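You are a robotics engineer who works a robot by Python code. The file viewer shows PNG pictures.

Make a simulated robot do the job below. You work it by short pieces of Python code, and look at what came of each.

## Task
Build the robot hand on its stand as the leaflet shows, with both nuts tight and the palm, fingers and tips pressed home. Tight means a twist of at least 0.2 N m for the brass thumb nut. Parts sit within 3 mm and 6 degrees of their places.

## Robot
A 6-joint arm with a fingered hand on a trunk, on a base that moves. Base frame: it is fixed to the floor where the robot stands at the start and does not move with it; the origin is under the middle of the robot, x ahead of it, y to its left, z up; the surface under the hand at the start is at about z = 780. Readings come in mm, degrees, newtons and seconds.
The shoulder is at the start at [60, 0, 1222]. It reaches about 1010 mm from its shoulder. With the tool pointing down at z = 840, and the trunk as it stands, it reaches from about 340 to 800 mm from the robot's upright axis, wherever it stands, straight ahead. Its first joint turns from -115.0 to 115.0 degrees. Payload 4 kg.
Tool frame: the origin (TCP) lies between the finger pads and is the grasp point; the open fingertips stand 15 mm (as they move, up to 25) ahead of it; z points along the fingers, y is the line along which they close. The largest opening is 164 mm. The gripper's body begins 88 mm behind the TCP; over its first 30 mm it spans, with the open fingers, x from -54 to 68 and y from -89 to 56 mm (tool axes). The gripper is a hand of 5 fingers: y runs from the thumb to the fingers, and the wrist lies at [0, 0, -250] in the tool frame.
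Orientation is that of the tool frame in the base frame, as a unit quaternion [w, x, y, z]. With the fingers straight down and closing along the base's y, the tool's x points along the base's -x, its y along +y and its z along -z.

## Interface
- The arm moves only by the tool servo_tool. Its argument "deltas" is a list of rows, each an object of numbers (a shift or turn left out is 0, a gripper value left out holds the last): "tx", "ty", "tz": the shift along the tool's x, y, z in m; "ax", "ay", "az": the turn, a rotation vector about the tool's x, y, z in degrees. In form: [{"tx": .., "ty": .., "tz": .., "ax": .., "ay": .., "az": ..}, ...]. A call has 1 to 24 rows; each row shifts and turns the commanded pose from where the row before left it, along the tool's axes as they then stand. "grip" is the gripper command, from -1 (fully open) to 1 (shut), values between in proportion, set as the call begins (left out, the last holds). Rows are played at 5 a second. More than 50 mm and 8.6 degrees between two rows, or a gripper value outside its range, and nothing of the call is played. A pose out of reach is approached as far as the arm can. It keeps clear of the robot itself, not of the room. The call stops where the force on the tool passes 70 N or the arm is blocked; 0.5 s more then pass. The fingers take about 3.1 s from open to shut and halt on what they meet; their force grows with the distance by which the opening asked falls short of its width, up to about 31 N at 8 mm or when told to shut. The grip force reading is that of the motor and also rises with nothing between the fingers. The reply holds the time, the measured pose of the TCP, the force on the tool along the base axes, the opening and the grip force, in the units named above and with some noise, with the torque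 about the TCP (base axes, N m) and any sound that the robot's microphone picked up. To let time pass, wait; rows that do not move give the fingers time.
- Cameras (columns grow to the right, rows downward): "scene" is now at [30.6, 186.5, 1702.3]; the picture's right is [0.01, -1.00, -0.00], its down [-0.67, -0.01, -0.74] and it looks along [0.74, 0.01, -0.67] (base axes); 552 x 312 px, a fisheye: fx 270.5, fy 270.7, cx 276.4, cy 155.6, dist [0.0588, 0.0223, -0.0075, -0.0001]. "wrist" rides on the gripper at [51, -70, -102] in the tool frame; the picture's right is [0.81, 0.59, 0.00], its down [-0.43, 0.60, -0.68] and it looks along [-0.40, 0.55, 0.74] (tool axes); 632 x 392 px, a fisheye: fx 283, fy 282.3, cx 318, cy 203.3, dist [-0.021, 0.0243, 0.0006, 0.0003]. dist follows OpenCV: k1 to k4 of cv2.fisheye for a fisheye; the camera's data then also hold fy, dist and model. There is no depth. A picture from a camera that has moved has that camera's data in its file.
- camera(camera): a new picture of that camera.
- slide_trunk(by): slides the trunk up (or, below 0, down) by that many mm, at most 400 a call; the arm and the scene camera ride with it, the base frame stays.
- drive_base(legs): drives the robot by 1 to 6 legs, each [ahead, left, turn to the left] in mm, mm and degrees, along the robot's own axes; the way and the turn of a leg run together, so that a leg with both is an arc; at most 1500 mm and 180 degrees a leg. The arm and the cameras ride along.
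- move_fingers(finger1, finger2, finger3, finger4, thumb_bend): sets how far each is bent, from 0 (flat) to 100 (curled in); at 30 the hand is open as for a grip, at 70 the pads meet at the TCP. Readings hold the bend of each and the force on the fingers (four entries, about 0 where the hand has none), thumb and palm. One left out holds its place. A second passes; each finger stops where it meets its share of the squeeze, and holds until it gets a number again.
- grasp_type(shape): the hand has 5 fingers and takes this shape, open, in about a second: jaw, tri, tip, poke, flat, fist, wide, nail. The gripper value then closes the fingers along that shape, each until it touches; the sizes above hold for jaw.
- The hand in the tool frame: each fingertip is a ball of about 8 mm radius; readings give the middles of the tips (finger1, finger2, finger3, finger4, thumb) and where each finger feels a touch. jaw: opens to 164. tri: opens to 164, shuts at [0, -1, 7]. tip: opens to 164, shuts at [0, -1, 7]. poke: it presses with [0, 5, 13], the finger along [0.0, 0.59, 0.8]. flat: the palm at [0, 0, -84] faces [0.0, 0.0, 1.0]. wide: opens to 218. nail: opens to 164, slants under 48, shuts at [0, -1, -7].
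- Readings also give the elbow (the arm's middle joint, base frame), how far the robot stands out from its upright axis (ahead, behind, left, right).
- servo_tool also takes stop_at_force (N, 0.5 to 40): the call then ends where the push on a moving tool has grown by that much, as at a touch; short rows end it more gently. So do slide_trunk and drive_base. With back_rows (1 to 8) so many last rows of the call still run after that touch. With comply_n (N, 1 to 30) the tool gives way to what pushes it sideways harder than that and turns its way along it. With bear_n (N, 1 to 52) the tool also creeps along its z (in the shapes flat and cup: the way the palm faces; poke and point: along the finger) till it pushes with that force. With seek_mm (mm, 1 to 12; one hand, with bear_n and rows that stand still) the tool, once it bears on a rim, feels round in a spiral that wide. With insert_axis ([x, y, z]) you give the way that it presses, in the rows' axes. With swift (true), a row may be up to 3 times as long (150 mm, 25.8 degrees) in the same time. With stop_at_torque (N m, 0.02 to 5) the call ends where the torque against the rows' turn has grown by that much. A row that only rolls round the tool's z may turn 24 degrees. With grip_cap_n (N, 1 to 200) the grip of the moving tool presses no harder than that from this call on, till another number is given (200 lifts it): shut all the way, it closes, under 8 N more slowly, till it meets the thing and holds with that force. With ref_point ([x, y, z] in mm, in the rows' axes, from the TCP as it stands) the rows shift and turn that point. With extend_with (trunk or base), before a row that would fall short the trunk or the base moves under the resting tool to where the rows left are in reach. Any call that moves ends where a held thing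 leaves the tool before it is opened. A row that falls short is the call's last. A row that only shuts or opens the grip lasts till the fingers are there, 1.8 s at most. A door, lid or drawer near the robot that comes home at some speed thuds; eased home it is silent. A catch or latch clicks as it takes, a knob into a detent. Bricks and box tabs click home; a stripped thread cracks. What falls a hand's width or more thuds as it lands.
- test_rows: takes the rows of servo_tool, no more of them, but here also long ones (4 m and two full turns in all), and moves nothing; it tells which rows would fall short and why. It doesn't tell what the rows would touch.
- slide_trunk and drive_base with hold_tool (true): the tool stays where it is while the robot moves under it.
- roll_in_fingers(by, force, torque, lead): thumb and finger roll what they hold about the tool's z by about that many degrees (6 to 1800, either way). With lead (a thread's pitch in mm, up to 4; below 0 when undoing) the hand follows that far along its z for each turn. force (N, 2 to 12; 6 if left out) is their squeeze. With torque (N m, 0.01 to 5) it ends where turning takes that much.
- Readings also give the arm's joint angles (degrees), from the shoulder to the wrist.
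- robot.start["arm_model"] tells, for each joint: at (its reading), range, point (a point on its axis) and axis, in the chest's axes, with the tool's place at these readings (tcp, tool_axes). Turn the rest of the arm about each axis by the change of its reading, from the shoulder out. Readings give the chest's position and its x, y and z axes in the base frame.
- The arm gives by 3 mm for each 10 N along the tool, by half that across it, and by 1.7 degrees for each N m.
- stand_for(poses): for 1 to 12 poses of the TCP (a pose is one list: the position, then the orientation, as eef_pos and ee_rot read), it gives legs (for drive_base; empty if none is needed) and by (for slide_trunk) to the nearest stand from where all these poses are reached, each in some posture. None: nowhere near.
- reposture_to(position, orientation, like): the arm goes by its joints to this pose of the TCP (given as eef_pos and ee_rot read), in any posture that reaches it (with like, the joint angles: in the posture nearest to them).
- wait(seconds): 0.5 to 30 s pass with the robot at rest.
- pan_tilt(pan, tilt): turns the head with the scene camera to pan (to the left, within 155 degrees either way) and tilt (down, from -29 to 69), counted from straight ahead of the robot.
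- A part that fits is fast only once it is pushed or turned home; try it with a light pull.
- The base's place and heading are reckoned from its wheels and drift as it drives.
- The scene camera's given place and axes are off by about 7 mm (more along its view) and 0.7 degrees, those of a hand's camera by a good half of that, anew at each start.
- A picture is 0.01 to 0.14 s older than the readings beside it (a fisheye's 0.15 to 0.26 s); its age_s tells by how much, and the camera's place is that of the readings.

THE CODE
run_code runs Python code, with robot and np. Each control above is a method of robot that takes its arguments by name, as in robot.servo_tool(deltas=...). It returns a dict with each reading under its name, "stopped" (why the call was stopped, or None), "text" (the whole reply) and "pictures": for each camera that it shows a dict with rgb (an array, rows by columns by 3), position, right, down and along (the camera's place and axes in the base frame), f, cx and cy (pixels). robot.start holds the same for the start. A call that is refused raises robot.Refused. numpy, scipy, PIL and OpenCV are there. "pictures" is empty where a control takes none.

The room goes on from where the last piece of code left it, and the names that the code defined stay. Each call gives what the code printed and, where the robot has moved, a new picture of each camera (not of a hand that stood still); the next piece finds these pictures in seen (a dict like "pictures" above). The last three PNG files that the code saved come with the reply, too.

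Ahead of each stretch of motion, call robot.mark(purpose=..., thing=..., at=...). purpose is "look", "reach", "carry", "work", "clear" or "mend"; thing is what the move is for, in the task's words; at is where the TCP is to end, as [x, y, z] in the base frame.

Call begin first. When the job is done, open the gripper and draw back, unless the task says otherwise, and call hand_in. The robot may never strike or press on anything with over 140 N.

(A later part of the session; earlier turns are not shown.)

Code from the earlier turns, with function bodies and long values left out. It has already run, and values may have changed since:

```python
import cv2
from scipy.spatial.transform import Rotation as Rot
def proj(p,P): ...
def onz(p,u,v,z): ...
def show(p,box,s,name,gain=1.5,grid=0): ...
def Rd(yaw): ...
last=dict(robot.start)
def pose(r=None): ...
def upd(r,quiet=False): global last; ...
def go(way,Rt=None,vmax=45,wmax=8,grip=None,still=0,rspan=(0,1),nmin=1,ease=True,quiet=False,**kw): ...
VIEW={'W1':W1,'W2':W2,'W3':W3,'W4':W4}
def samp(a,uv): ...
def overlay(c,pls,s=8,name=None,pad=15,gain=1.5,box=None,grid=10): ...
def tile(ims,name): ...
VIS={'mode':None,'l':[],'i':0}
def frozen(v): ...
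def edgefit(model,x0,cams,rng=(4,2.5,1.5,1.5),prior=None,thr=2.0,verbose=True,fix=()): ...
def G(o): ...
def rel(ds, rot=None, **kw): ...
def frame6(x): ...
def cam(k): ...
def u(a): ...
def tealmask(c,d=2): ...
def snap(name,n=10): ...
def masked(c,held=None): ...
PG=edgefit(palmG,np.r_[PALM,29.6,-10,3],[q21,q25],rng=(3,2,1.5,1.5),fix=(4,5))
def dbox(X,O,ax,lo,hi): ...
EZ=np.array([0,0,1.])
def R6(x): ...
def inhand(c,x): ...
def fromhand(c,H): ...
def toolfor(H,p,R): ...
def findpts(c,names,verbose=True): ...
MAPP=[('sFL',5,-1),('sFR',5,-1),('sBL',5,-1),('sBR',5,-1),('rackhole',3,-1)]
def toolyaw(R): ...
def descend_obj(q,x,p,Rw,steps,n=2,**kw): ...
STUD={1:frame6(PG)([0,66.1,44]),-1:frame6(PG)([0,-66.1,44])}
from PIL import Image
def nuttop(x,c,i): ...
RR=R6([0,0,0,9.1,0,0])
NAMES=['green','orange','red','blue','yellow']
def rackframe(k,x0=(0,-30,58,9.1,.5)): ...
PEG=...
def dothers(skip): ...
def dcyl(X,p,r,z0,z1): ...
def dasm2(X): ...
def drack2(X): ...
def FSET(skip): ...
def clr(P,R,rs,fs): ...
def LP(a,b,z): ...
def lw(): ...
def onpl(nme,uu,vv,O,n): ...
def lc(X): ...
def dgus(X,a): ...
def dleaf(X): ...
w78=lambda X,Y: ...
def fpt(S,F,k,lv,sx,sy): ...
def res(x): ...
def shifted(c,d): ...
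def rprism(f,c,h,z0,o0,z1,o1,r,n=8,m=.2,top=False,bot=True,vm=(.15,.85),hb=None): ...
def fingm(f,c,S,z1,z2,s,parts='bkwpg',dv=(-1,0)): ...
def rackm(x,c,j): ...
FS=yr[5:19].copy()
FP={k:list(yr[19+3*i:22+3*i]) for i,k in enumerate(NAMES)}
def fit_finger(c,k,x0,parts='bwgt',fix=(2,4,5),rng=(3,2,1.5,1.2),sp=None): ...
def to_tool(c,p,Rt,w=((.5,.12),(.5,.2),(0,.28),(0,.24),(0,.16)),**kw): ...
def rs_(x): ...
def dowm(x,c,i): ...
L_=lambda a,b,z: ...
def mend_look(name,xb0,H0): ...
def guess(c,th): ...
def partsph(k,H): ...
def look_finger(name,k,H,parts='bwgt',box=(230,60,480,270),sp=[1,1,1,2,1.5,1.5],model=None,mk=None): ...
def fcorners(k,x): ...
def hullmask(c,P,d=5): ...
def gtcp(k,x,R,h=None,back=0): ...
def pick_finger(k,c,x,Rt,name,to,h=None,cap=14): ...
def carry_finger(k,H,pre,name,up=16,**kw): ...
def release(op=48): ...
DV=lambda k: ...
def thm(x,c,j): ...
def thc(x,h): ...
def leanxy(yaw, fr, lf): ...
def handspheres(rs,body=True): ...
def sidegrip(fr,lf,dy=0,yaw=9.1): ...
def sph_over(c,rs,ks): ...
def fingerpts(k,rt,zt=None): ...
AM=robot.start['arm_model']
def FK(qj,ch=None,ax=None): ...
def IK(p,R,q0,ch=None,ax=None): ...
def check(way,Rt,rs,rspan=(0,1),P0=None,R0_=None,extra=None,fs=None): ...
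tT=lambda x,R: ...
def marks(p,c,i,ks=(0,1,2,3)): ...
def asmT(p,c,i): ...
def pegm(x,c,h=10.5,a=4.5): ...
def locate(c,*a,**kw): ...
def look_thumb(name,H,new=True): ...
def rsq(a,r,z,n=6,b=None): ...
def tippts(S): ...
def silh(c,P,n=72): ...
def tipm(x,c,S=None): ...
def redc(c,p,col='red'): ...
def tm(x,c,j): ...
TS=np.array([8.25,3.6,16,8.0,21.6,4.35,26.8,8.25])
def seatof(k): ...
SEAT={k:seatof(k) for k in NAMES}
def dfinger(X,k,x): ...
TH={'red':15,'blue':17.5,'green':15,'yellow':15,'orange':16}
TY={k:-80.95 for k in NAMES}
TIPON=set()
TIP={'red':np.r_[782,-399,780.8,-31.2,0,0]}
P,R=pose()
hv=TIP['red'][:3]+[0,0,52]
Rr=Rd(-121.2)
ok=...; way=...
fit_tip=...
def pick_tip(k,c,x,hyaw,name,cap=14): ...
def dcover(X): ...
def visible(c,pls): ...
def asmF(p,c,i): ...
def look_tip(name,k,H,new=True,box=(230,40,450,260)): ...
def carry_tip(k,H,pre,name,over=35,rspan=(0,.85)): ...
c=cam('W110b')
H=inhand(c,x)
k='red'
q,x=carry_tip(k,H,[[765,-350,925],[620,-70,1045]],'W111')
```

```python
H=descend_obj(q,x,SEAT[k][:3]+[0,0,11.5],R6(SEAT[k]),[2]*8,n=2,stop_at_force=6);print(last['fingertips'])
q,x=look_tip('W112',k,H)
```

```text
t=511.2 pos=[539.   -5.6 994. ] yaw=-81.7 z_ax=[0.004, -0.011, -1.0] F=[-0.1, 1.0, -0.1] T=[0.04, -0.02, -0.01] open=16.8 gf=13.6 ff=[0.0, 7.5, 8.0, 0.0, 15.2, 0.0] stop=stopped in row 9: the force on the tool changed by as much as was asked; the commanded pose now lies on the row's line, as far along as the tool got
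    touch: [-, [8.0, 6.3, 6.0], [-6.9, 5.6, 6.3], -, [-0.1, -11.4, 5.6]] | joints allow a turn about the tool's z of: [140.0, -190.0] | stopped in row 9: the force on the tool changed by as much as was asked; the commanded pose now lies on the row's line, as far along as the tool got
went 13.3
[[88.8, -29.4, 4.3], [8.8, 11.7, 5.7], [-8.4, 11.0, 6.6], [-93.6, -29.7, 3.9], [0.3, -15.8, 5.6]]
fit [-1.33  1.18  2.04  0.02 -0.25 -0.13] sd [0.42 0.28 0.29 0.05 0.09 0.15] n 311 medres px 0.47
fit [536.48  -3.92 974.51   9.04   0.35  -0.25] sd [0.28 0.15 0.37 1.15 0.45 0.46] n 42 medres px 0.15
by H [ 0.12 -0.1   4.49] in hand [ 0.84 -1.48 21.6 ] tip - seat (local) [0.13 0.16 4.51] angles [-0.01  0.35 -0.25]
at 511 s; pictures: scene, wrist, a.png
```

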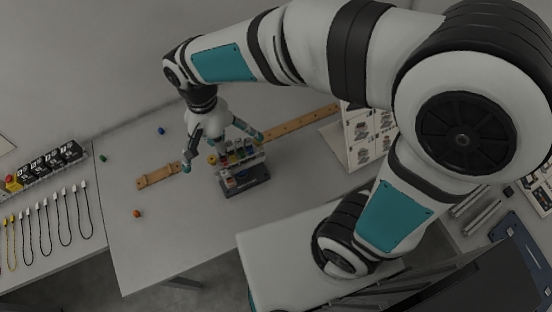

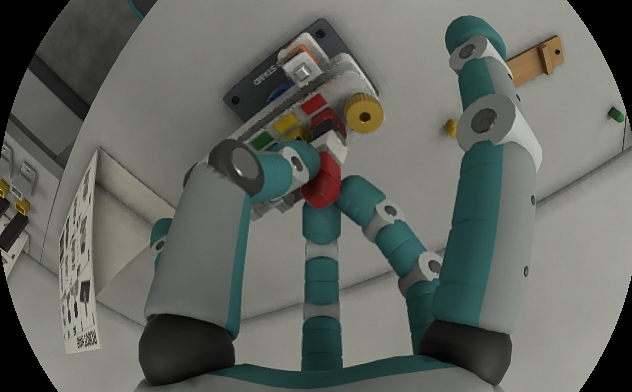

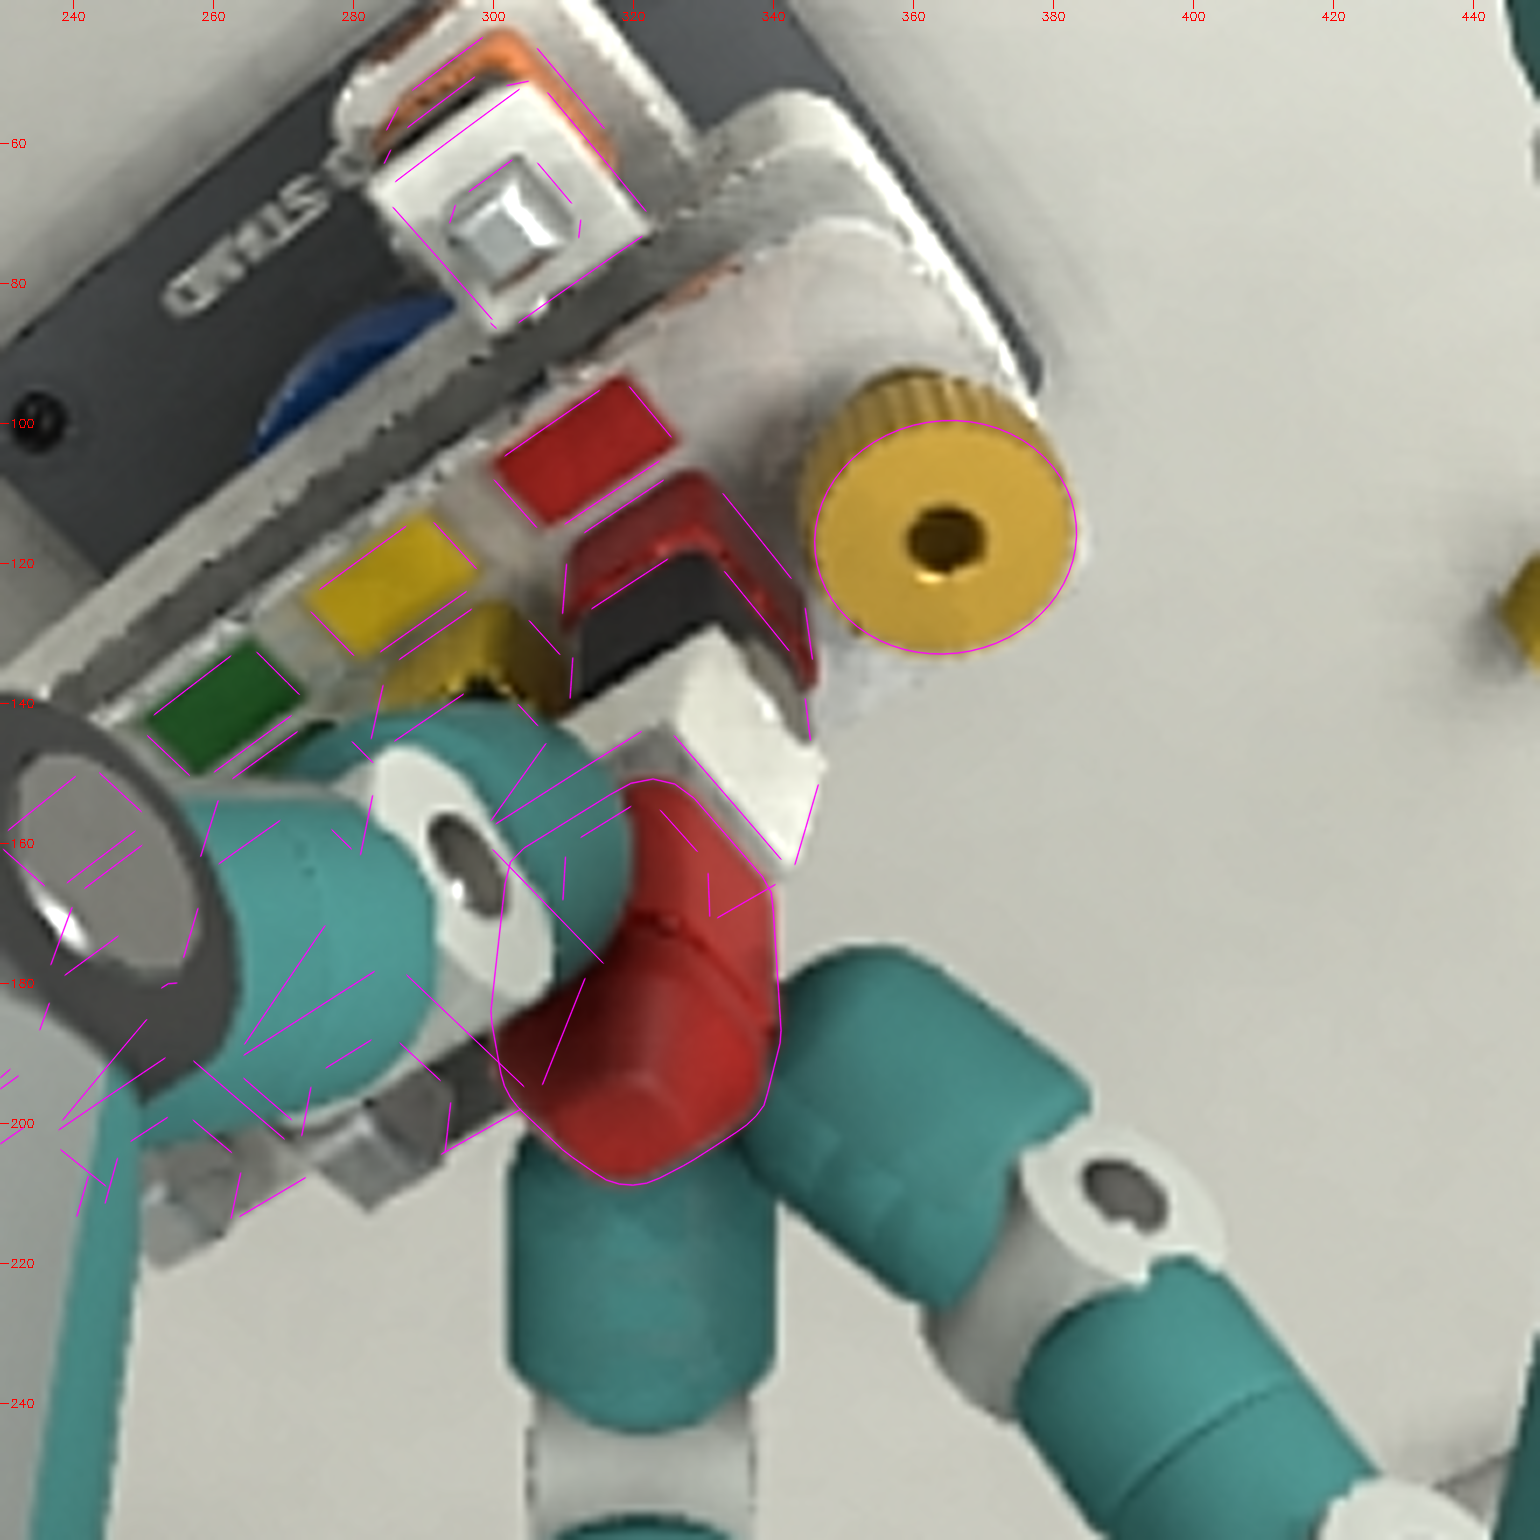

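```python
robot.mark(purpose='work',thing='red tip',at=[539,-5.6,989.5])
z0=pose()[0][2]
r=rel([[0,0,-1.5]]*7,stop_at_force=12);print('went',z0-pose()[0][2],r['fingertips'])
q,x=look_tip('W113',k,H)
```

```text
t=512.9 pos=[539.   -5.9 989.6] yaw=-81.8 z_ax=[0.006, -0.011, -1.0] F=[-0.3, 0.3, 9.9] T=[0.0, 0.04, 0.02] open=17.6 gf=14.4 ff=[0.0, 8.6, 9.3, 0.0, 17.6, 0.1] stop=None
    touch: [-, [8.2, 5.1, 5.8], [-7.1, 5.7, 5.3], -, [0.4, -11.2, 5.5]] | joints allow a turn about the tool's z of: [140.0, -190.0] | heard: snap
went 4.399999999999977 [[88.8, -29.4, 4.3], [8.3, 11.3, 5.4], [-8.4, 11.0, 6.6], [-93.6, -29.7, 3.9], [0.3, -15.8, 5.6]]
fit [-0.93  1.63  0.82 -0.   -0.02 -0.17] sd [0.23 0.2  0.27 0.03 0.05 0.1 ] n 314 medres px 0.4
fit [537.76  -4.01 968.12   8.53   0.41  -0.36] sd [0.33 0.15 0.39 1.28 0.44 0.45] n 40 medres px 0.09
by H [ 0.78 -0.03 -1.95] in hand [ 0.48 -0.9  21.56] tip - seat (local) [ 1.37 -0.14 -1.87] angles [-0.52  0.41 -0.36]
at 513 s; pictures: scene, wrist, a.png
```

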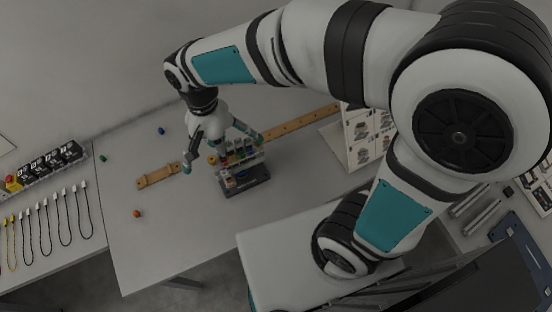

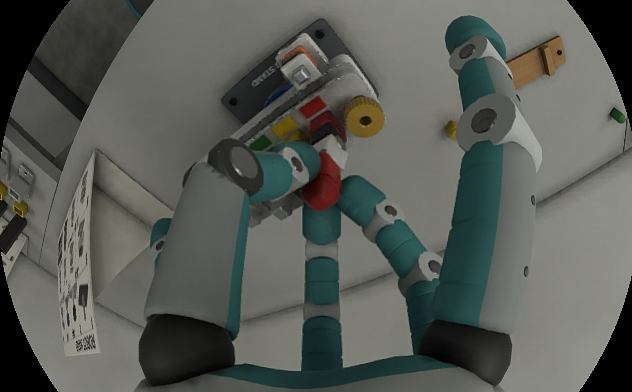

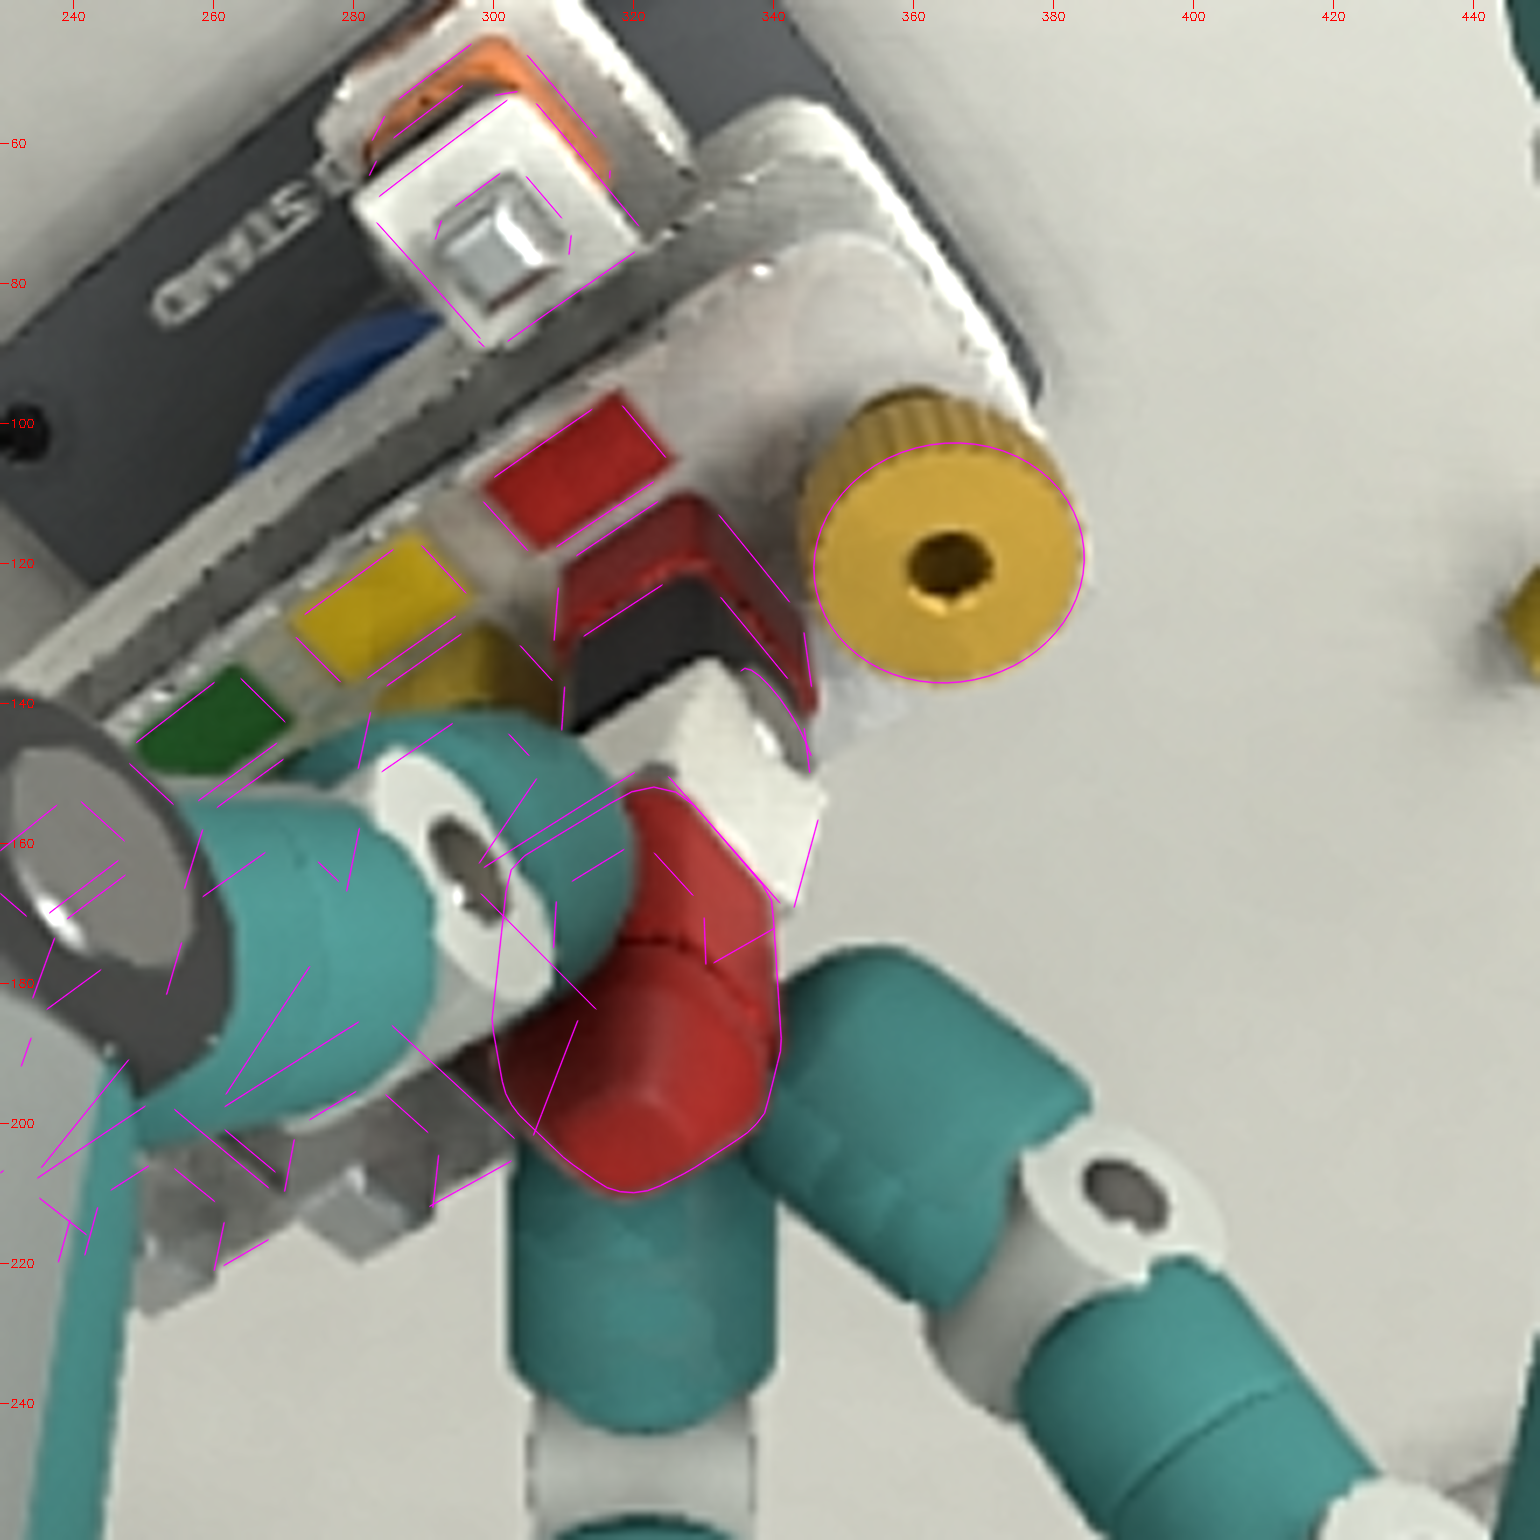

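```python
TIPON.add('red')
rough=dict(yellow=(676,108),blue=(820,188),green=(765,425),orange=(525,303))
HUE=dict(yellow=(20,34),blue=(100,125),green=(45,78),orange=(5,19))
def findtip(c,k,p,rad=22):
    uv=proj(c,np.array(p,float));hsv=cv2.cvtColor(np.clip(c['rgbf'],0,255).astype(np.uint8),cv2.COLOR_RGB2HSV);Hh,Ww=hsv.shape[:2]
    U,V=np.meshgrid(np.arange(Ww),np.arange(Hh));m=(hsv[...,0]>=HUE[k][0])&(hsv[...,0]<=HUE[k][1])&(hsv[...,1]>(175 if k=='orange' else 110))&(np.hypot(U-uv[0],V-uv[1])<rad)
    if m.sum()<12: return None
    return np.array([U[m].mean(),V[m].mean()]),int(m.sum())
rowsim=[]
for k,p in rough.items():
    cand=[]
    for v_ in VIEW:
        try: c=cam(v_)
        except Exception: continue
        p3=np.array([*p,794.]);uv=proj(c,p3);d=np.linalg.norm(p3-c['position'])
        if not(12<uv[0]<620 and 12<uv[1]<380 and np.hypot(uv[0]-318,uv[1]-203)<305): continue
        f_=findtip(c,k,p3)
        if f_ and f_[1]>.75*400*(283/d)**2: cand.append((d,v_,f_))
    ims=[];res_=[]
    for d,v_,(b,n_) in sorted(cand)[:5]:
        c=cam(v_);c['mask']=tealmask(c);p3=onz(c,*b,794.);bst=None
        for yw in(-30,0,30):
            x=edgefit(lambda x,c,i:tipm(x,c),np.r_[p3[:2],780.8,yw,0,0],[c],rng=(3,2,1.5,1.2),fix=(2,4,5),verbose=False)
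            uv=proj(c,tipm(x,c)[0][0]);t_=np.gradient(uv,axis=0);nn=np.stack([t_[:,1],-t_[:,0]],1);nn/=np.linalg.norm(nn,axis=1)[:,None]
            sc_=np.linalg.norm(samp(c['rgbf'],uv+.7*nn)-samp(c['rgbf'],uv-.7*nn),axis=1).mean()
            if bst is None or sc_>bst[0]: bst=(sc_,x)
        x=bst[1];res_.append(np.r_[x[:2],(x[3]+45)%90-45]);print(k,v_,int(d),res_[-1]);ims.append(cv2.resize(overlay(c,tipm(x,c),10,pad=3,grid=100,gain=1.7),(300,300)))
    m_=np.median(res_,0);TIP[k]=np.r_[m_[:2],780.8,m_[2],0,0];rowsim.append(np.hstack(ims+[np.zeros((300,300,3),np.uint8)]*(5-len(ims))))
Image.fromarray(np.vstack(rowsim)).save('a.png');print(TIP)
```

```text
yellow W6 179 [674.79 114.2   41.7 ]
yellow W51 256 [673.82 116.9   41.38]
yellow W9 269 [673.   113.13  42.82]
yellow W13 281 [673.19 113.27  41.72]
yellow W27 291 [674.07 114.1   42.95]
blue W52 298 [799.84 195.59 -44.61]
blue W51 321 [798.4  197.16 -42.72]
blue W23 369 [795.34 193.62  39.02]
blue W24 370 [799.34 195.93 -43.32]
blue W22 386 [798.17 194.91 -44.14]
green W52 287 [758.18 429.31 -44.24]
green W51 308 [757.48 430.92 -43.99]
green W22 437 [757.5  428.6  -44.33]
green W58 538 [756.74 427.77 -40.74]
green W65 556 [757.85 425.1  -42.35]
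orange W57 217 [513.42 308.98   2.51]
orange W42 331 [512.86 306.24  18.25]
orange W41 349 [514.91 308.95   9.61]
orange W76b 487 [505.83 304.84   4.68]
orange W72b 487 [521.71 306.74   6.01]
{'red': array([ 782. , -399. ,  780.8,  -31.2,    0. ,    0. ]), 'yellow': array([673.82, 114.1 , 780.8 ,  41.72,   0.  ,   0.  ]), 'blue': array([798.4 , 195.59, 780.8 , -43.32,   0.  ,   0.  ]), 'green': array([757.5 , 428.6 , 780.8 , -43.99,   0.  ,   0.  ]), 'orange': array([513.42, 306.74, 780.8 ,   6.01,   0.  ,   0.  ])}
at 513 s; pictures: a.png
```

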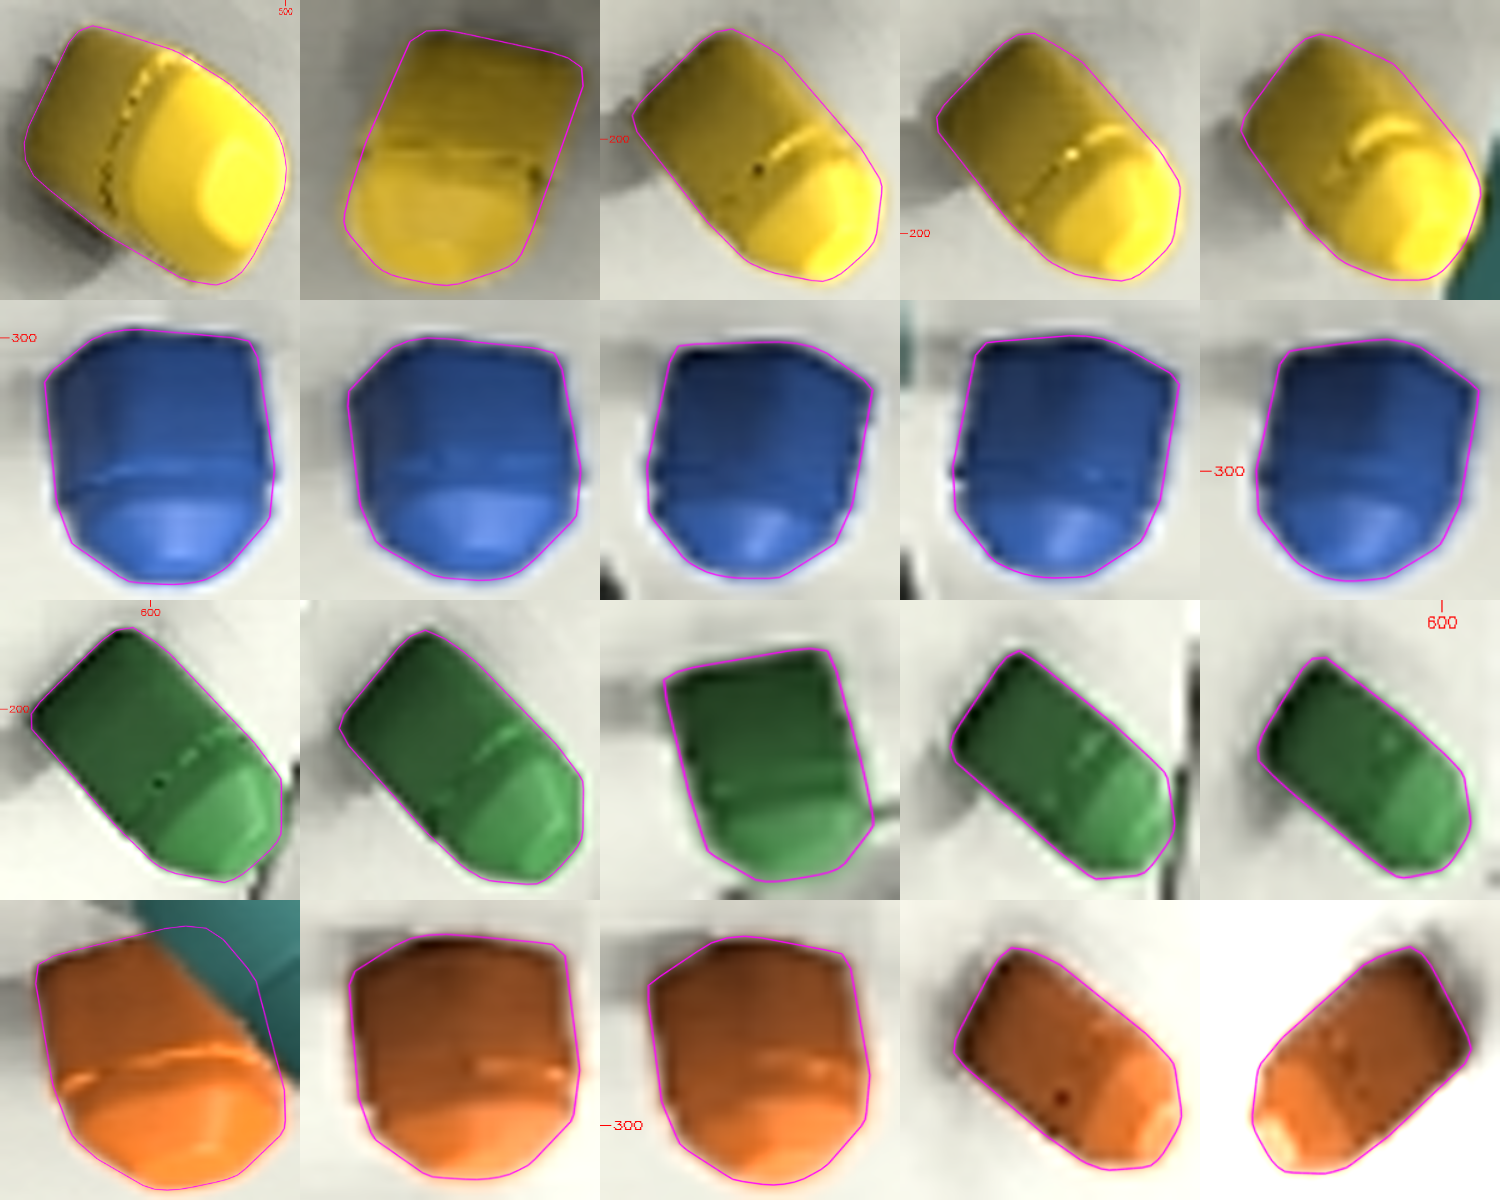

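```python
import inspect
PS=[]
HY={'yellow':-48.3,'blue':-43.3,'green':-44,'orange':6}
for k in ['yellow','blue','green','orange']:
    PS.append((k+' pick',TIP[k][:3]+[0,0,22],Rd(HY[k])))
    PS.append((k+' hov',TIP[k][:3]+[0,0,60],Rd(HY[k])))
    PS.append((k+' seat',SEAT[k][:3]+[0,0,22],Rd(TY[k])))
    PS.append((k+' over',SEAT[k][:3]+[0,0,80],Rd(TY[k])))
def trystand(b,hd=0.,cz=1072):
    A=Rot.from_euler('z',hd,degrees=True).as_matrix().T
    print('stand',b,hd,cz)
    for n,p,R in PS:
        az=np.degrees(np.arctan2(p[1]-b[1],p[0]-b[0]))-hd
        q0=np.array(last['joint angles'],float);q0[0]=-az*np.sign(-last['joint angles'][0]/28.0)*1
        best=None
        for s in(1,-1):
            q0[0]=s*az
            o=IK(p,R,q0,[b[0]-1,b[1],cz],A)
            if best is None or o[1]<best[1]-.5: best=o
        print('  ',n,best)
trystand((120,0))
print(AM['range'])
```

```text
stand (120, 0) 0.0 1072
   yellow pick (array([-13.,  33.,   0., 108.,   0.,  38., -29.]), 0.0, 39)
   yellow hov (array([-13.,  29.,   0., 108.,   0.,  43., -29.]), 0.0, 38)
   yellow seat (array([  5.,  -7.,   0., 128.,   0.,  59., -14.]), 0.0, 11)
   yellow over (array([  5., -10.,   0., 123.,   0.,  68., -14.]), 0.0, 8)
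   blue pick (array([-17.,  52.,   0.,  74.,   0.,  54., -29.]), 0.0, 27)
   blue hov (array([-17.,  48.,   0.,  74.,   0.,  57., -29.]), 0.0, 24)
   blue seat (array([ 12.,  -3.,   0., 127.,  -0.,  56., -21.]), 0.0, 15)
   blue over (array([ 12.,  -7.,   0., 122.,  -0.,  64., -21.]), 0.0, 11)
   green pick (array([-36.,  65.,   0.,  49.,   0.,  66., -10.]), 0.0, 15)
   green hov (array([-36.,  62.,   0.,  49.,   0.,  69., -10.]), 0.0, 12)
   green seat (array([  8.,  -5.,   0., 127.,   0.,  58., -17.]), 0.0, 13)
   green over (array([  8.,  -9.,   0., 122.,   0.,  67., -17.]), 0.0, 9)
   orange pick (array([-42.,  28.,   0., 119.,   0.,  34., -54.]), 0.0, 28)
   orange hov (array([-42.,  23.,   0., 119.,   0.,  39., -54.]), 0.0, 28)
   orange seat (array([ -1.,  -8.,   0., 139.,   0.,  50., -98.]), 0.0, 8)
   orange over (array([ -1., -14.,   0., 135.,   0.,  60., -98.]), 0.0, 4)
[[-112.0, 112.0], [-18.0, 155.0], [0.0, 0.0], [2.0, 147.0], [-164.0, 164.0], [-81.0, 81.0], [-172.0, 172.0]]
at 513 s; pictures: none, as the robot has not moved
```

```python
robot.mark(purpose='clear',thing='red tip',at=[539,-6,1050])
r=rel([[0,0,1.5],[0,0,1.5],[0,0,1],[0,0,0]],grip=G(42));print(r['fingertips'],r['opening'])
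if r['opening']>28:
    r=rel([[0,0,6],[0,0,14],[0,0,20],[0,0,16],[0,0,0]]);print(r['fingertips'],r['joint angles'])
```

```text
t=514.1 pos=[537.7  -6.5 988.2] yaw=-81.8 z_ax=[0.005, -0.012, -1.0] F=[0.1, 0.7, 0.4] T=[0.04, 0.03, 0.02] open=43.8 gf=0.0 ff=[0.0, 0.1, 0.0, 0.1, 0.0, 0.1] stop=None
    joints allow a turn about the tool's z of: [140.0, -190.0]
[[103.2, -33.2, -3.2], [17.0, 22.9, 6.1], [-17.1, 22.9, 5.9], [-104.4, -33.8, -3.5], [0.3, -27.9, 5.7]] 43.8
t=515.3 pos=[ 538.3   -5.6 1045.9] yaw=-81.7 z_ax=[0.005, -0.012, -1.0] F=[0.6, 0.3, 0.1] T=[0.0, 0.01, -0.04] open=43.5 gf=0.0 ff=[0.0, 0.0, 0.1, 0.1, 0.0, 0.1] stop=None
    joints allow a turn about the tool's z of: [140.0, -190.0]
[[108.6, -34.7, -8.2], [16.8, 23.8, 6.3], [-17.5, 24.2, 6.0], [-112.6, -36.5, -11.0], [-0.4, -29.3, 5.6]] [-32.5, -8.6, 0.0, 122.9, -0.7, 65.8, 24.8]
at 515 s; pictures: scene, wrist
```

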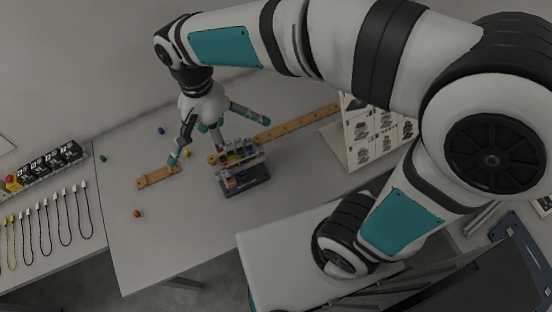

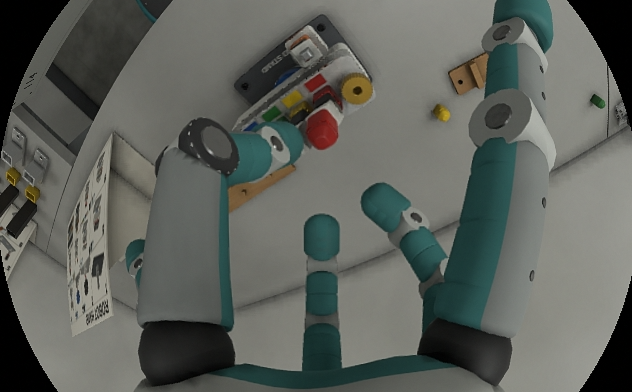

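```python
robot.mark(purpose='reach',thing='yellow tip',at=[673.8,114.1,802])
r=upd(robot.drive_base(legs=[[-53,203,0]]));print(r['robot x, y, heading'],r['chest position'],r['joint angles'])
k='yellow';hy=-48.3
way=[np.array([560,170,1000.]),TIP[k][:3]+[-10,5,130],TIP[k][:3]+[0,0,52]]
o=check(way,Rd(hy),[112,28,28,112,28],rspan=(0,.7),fs=FSET(None))
# where the spare fingers will stand
for hy_ in(-48.3,41.7):
    R_=Rd(hy_);print(hy_,[ (TIP[k][:3]+R_@np.array(t))[:2].round() for t in ([112,-36,0],[-112,-36,0],[88,-29,0],[-93,-30,0])])
```

```text
t=517.5 pos=[ 486.4  198.  1043.6] yaw=-81.6 z_ax=[0.004, -0.014, -1.0] F=[-0.4, -0.3, -0.3] T=[-0.03, -0.01, 0.01] open=43.5 gf=0.1 ff=[0.0, 0.0, 0.1, 0.0, 0.0, 0.0] stop=None
[108.3, -0.1, 0.2] [113.2, 0.1, 1072.2] [-32.5, -8.4, 0.0, 122.9, -0.7, 65.8, 24.9]
{'leaf': (345.4, 0.97), 'rack': (143.5, 0.97), 'asm': (56.6, 0.97), 'fing': (52.0, 0.26), 'table': (37.3, 0.97), 'wall': (209.4, 0.97)} every row is in reach
-48.3 [array([572., 174.]), array([721.,   7.]), array([594., 161.]), array([713.,  25.])]
41.7 [array([614.,  13.]), array([781., 162.]), array([627.,  34.]), array([763., 154.])]
at 518 s; pictures: scene, wrist
```

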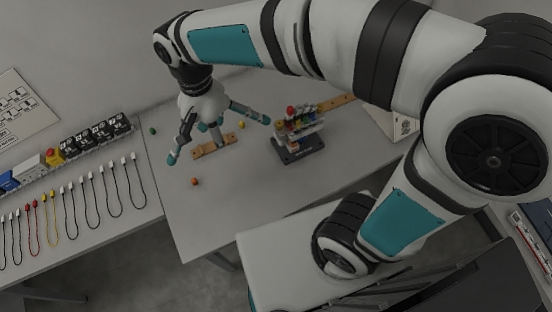

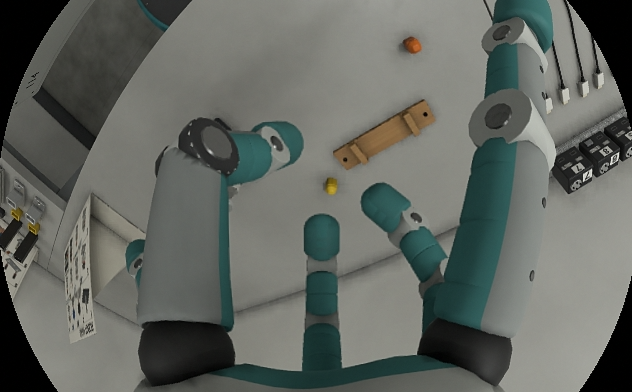

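```python
c=snap('W114');c['mask']=tealmask(c);print(c['tool'][0],last['robot x, y, heading'])
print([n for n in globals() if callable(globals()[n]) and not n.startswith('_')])
show(c,(310,20,460,210),6,'a.png',1.6,10)
for k in('yellow','orange'):
    x=fit_tip(c,TIP[k],rng=(6,4,3,2,1.5,1.2));print(k,x,TIP[k])
```

```text
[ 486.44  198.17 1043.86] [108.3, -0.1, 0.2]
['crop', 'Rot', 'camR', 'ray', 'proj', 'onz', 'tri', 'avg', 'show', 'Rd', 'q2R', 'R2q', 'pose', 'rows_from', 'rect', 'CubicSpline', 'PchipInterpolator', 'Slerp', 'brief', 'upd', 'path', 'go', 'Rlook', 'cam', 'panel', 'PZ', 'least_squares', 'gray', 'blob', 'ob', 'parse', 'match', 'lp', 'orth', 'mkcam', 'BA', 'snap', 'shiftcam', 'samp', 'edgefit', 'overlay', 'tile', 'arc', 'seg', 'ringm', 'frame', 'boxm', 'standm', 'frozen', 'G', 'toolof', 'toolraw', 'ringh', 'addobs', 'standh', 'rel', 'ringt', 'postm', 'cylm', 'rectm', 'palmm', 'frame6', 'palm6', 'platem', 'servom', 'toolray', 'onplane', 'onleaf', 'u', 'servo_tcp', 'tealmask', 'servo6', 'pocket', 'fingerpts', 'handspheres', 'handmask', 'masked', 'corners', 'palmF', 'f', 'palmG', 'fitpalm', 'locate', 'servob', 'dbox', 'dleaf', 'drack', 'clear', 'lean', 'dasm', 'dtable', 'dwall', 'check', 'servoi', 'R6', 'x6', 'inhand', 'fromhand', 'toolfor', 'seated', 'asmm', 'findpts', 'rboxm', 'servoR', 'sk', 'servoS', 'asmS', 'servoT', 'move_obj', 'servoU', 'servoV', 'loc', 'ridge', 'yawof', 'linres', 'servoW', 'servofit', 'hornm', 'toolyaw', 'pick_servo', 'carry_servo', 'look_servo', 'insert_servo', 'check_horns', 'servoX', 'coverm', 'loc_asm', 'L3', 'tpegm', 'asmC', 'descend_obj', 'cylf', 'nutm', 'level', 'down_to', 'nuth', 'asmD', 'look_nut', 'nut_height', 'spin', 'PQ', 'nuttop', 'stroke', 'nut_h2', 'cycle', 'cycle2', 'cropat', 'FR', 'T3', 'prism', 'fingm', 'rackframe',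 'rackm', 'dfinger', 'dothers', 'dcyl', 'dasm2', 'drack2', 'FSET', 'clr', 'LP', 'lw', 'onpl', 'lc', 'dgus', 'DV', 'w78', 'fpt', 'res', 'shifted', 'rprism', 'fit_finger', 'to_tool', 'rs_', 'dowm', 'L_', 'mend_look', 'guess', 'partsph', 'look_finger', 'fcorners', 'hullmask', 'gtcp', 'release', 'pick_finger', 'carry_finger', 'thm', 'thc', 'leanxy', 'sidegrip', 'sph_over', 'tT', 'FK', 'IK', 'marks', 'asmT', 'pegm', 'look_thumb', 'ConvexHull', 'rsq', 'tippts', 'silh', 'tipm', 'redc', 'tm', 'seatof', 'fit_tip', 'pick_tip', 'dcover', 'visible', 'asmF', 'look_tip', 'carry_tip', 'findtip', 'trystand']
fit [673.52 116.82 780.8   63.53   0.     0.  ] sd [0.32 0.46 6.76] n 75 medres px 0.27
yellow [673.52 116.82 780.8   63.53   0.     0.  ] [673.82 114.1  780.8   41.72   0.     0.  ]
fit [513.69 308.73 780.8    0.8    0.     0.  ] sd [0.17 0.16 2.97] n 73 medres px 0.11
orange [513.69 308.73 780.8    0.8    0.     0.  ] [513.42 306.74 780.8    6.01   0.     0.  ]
at 518 s; pictures: a.png
```

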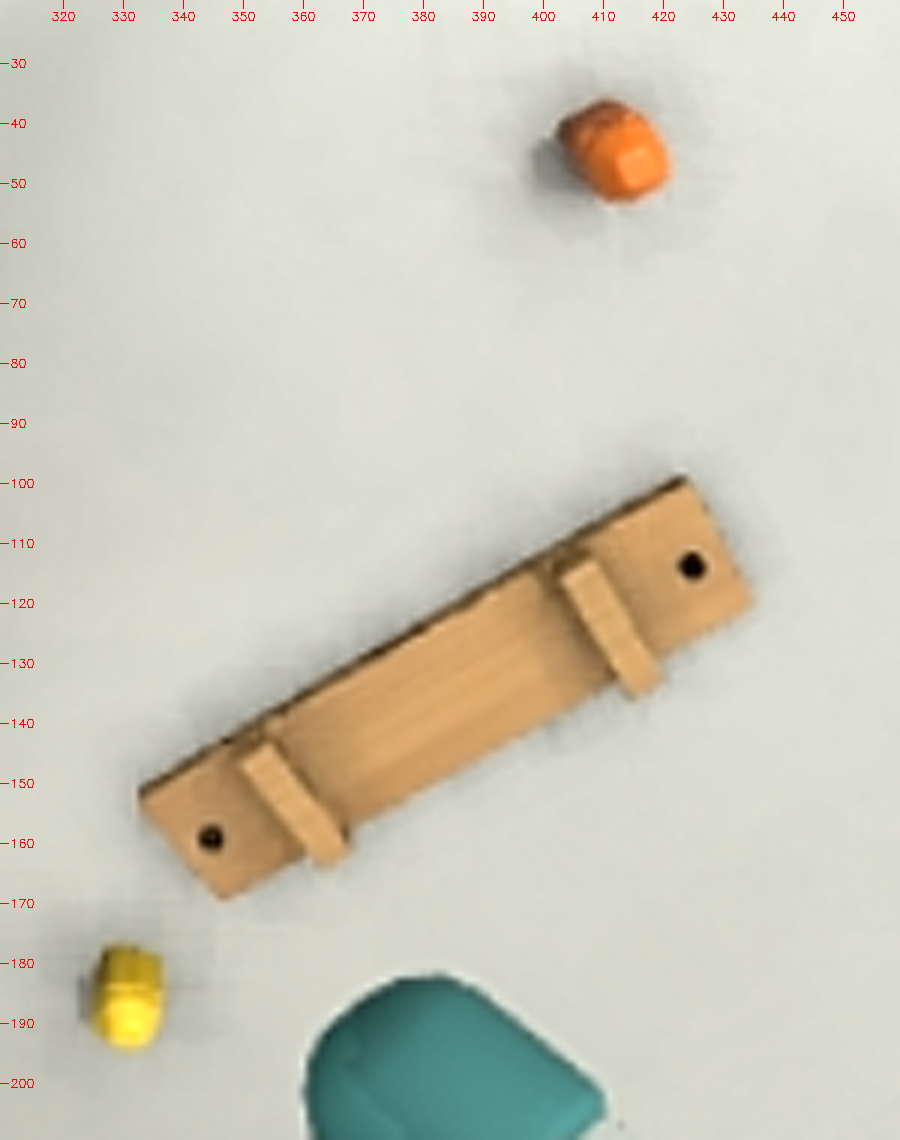

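```python
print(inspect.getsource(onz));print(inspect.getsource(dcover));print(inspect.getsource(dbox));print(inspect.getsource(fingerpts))
for z in(786,):
    for uv in[(333,152.5),(424,100.5),(435,120),(346.5,169.5)]: print(uv,z,onz(c,uv,z))
for z in(795,800,805):
    for uv in[(351.5,145),(366,163),(405,114),(418,135)]: print(uv,z,onz(c,uv,z))
```

```text
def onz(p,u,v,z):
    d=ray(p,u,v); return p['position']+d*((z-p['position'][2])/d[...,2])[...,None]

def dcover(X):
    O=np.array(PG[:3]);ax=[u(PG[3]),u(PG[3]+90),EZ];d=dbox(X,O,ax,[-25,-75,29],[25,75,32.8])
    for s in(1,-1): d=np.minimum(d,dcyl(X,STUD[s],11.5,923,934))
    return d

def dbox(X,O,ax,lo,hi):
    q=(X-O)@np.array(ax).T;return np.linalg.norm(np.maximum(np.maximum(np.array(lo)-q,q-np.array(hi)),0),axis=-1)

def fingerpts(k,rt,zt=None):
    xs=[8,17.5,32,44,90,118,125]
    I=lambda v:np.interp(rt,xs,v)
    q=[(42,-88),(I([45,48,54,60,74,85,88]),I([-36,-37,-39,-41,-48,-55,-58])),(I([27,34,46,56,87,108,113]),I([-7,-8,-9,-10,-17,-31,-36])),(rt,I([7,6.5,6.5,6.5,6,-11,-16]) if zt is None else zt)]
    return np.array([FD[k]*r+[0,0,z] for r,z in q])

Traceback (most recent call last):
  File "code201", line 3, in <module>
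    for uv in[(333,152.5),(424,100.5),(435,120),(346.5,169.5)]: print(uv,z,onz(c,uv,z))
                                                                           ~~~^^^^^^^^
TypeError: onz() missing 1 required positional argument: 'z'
at 518 s; pictures: none, as the robot has not moved
```

```python
for z in(786,):
    HC=[onz(c,*uv,z) for uv in[(333,152.5),(424,100.5),(435,120),(346.5,169.5)]];print(np.array(HC))
for z in(795,800,805):
    print(z,np.array([onz(c,*uv,z)[:2] for uv in[(351.5,145),(366,163),(405,114),(418,135)]]).round(1).tolist())
```

```text
[[621.16 145.7  786.  ]
 [597.43 299.35 786.  ]
 [634.07 306.23 786.  ]
 [659.58 150.49 786.  ]]
795 [[616.1, 177.7], [655.3, 184.5], [601.7, 266.0], [642.1, 273.3]]
800 [[613.1, 178.6], [651.7, 185.3], [598.9, 265.6], [638.7, 272.9]]
805 [[610.1, 179.5], [648.2, 186.1], [596.1, 265.2], [635.4, 272.4]]
at 518 s; pictures: none, as the robot has not moved
```

```python
HO=np.array([628,225.4,780.]);hax=[u(9.2),u(99.2),EZ]
def dhold(X):
    d=dbox(X,HO,hax,[-20,-80,0],[20,80,7])
    for s in(1,-1): d=np.minimum(d,dbox(X,HO,hax,[-21,s*44-6,0],[21,s*44+6,18]))
    return d
def dtips(skip):
    def f(X):
        d=np.full(len(X),999.)
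        for k_ in TIP:
            if k_==skip: continue
            p=SEAT[k_][:3] if k_ in TIPON else TIP[k_][:3]
            d=np.minimum(d,dcyl(X,p,10,p[2],p[2]+27))
        return d
    return f
def FS2(k): return dict(FSET(None),hold=dhold,tips=dtips(k))
TIP['yellow'][:2]=[673.6,116];TIP['orange'][:2]=[513.7,308.7];TIP['orange'][3]=2
k='yellow';hy=-48.3
way=[TIP[k][:3]+[-25,12,135],TIP[k][:3]+[0,0,52]]
o=check(way,Rd(hy),[112,28,28,112,28],rspan=(0,.7),fs=FS2(k))
o2=check([TIP[k][:3]+[0,0,21.5]],Rd(hy),[93,15,15,93,15],P0=way[-1],R0_=Rd(hy),fs=FS2(k))
if min(v[0] for v in o.values())>2:
    r=go(way,Rd(hy),still=2,rspan=(0,.7))
    c=snap('W115');c['mask']=tealmask(c);x=fit_tip(c,TIP[k],rng=(8,5,3,2,1.5,1.2))
    overlay(c,tipm(x,c),8,'a.png',box=(270,110,380,240),grid=20,gain=1.8)
```

```text
{'leaf': (347.2, 0.97), 'rack': (145.2, 0.97), 'asm': (56.4, 0.34), 'fing': (48.5, 0.26), 'table': (37.3, 0.97), 'wall': (209.3, 0.97), 'hold': (35.6, 0.97), 'tips': (48.2, 0.26)} every row is in reach
{'leaf': (358.5, 0.75), 'rack': (150.6, 0.75), 'asm': (52.0, 0.75), 'fing': (85.2, 0.5), 'table': (6.7, 0.75), 'wall': (212.6, 0.0), 'hold': (15.4, 0.75), 'tips': (92.9, 0.75)} every row is in reach
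t=519.9 pos=[673.7 116.5 833.6] yaw=-48.4 z_ax=[-0.005, -0.002, -1.0] F=[0.9, 0.4, 0.0] T=[0.01, 0.0, -0.02] open=43.5 gf=0.1 ff=[0.0, 0.0, 0.0, 0.0, 0.0, 0.0] stop=None
    mean force: [0.15, -0.38, -0.09] | joints allow a turn about the tool's z of: [200.0, -140.0]
fit [676.41 115.99 780.8   42.56   0.     0.  ] sd [0.12 0.09 2.12] n 69 medres px 0.27
at 520 s; pictures: scene, wrist, a.png
```

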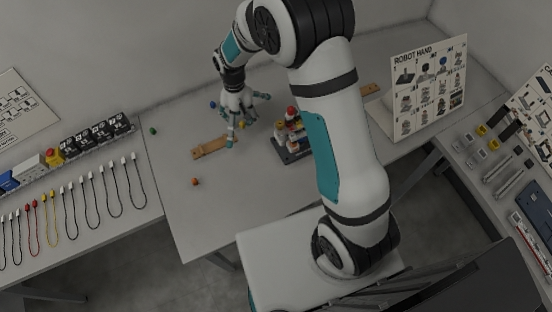

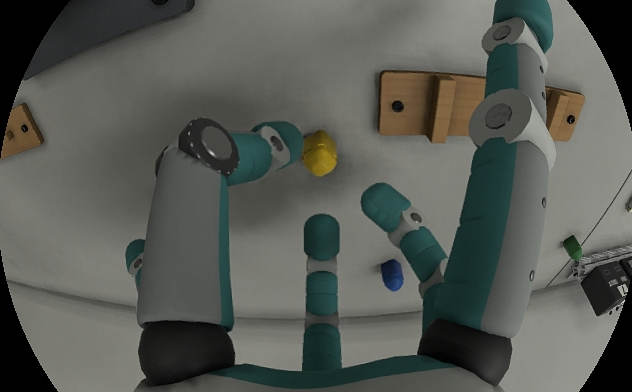

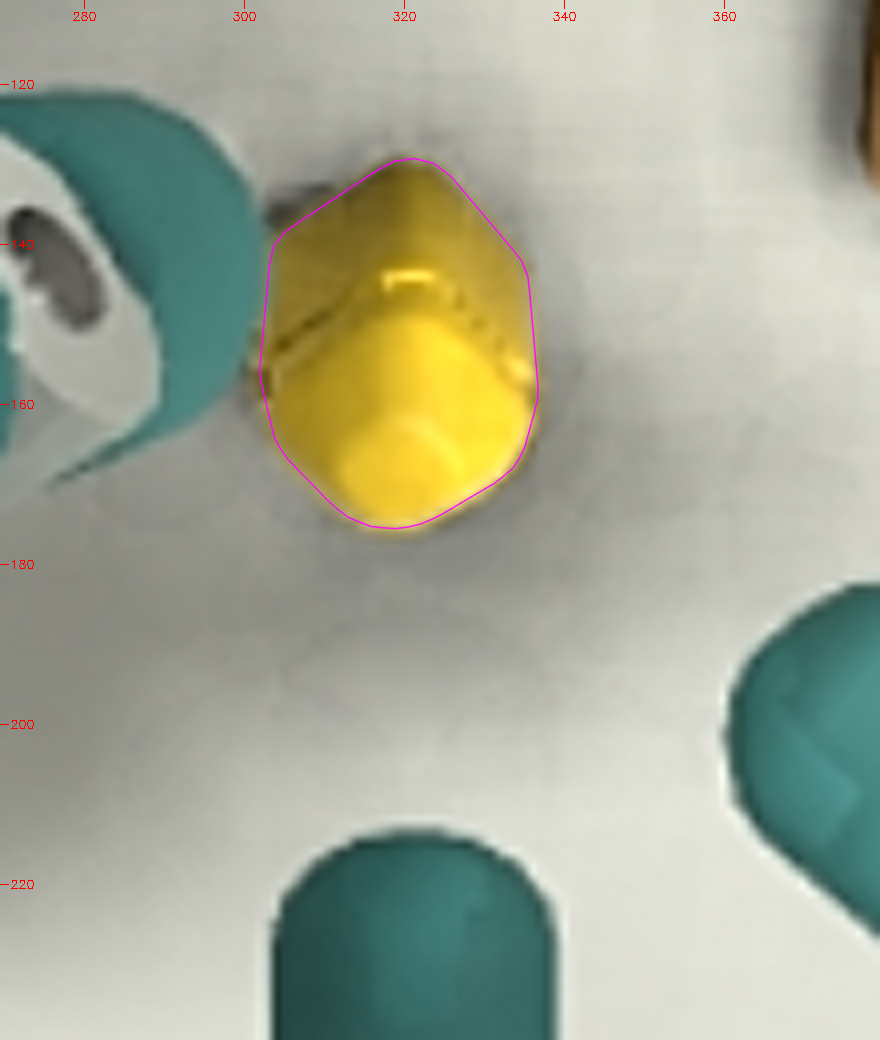

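```python
H=pick_tip('yellow',c,x,-47.8,'W116');print(H)
```

```text
t=521.2 pos=[676.4 115.2 802.2] yaw=-47.9 z_ax=[0.003, -0.003, -1.0] F=[-0.1, -0.4, 0.4] T=[0.0, 0.03, -0.02] open=43.5 gf=0.1 ff=[0.1, 0.0, 0.0, 0.1, 0.0, 0.0] stop=None
    joints allow a turn about the tool's z of: [200.0, -140.0]
fit [674.56 115.8  779.38  43.2    0.     0.  ] sd [0.35 0.08 0.42 1.25] n 82 medres px 0.15
left to go [-1.26  0.81 -0.74] 1.1070031292739486
t=522.8 pos=[673.7 116.4 801.7] yaw=-47.9 z_ax=[0.003, -0.003, -1.0] F=[-0.1, 0.2, -0.9] T=[-0.01, 0.01, -0.02] open=15.9 gf=13.5 ff=[0.0, 3.4, 4.4, 0.1, 7.4, 0.0] stop=None
    mean force: [0.15, 0.15, 0.21] | touch: [-, [8.2, 5.1, 6.1], [-7.1, 5.6, 7.4], -, [0.2, -11.1, 5.9]] | joints allow a turn about the tool's z of: [200.0, -140.0]
t=524.2 pos=[674.3 116.6 832.5] yaw=-47.9 z_ax=[0.003, -0.003, -1.0] F=[0.2, -1.4, 0.1] T=[0.02, 0.01, -0.01] open=16.4 gf=13.9 ff=[0.0, 7.0, 8.2, 0.1, 14.2, 0.0] stop=None
    touch: [-, [6.4, 5.5, 5.4], [-6.5, 6.5, 6.3], -, [-0.6, -11.1, 5.8]] | joints allow a turn about the tool's z of: [200.0, -140.0]
[[90.1, -28.8, 5.5], [8.1, 11.2, 6.1], [-7.8, 11.2, 6.2], [-93.9, -29.2, 3.1], [-0.9, -16.2, 6.0]]
fit [672.37 116.45 810.61  43.58   1.25  -0.06] sd [0.57 0.19 0.88 1.51 1.02 0.94] n 42 medres px 0.11
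in hand [ 0.04 -0.4  21.5 ] [ 1.54 -1.99 21.16]
(array([ 1.54, -1.99, 21.16]), array([[ 0.02,  1.  , -0.03],
       [ 1.  , -0.02, -0.  ],
       [-0.  , -0.03, -1.  ]]))
at 524 s; pictures: scene, wrist, a.png
```

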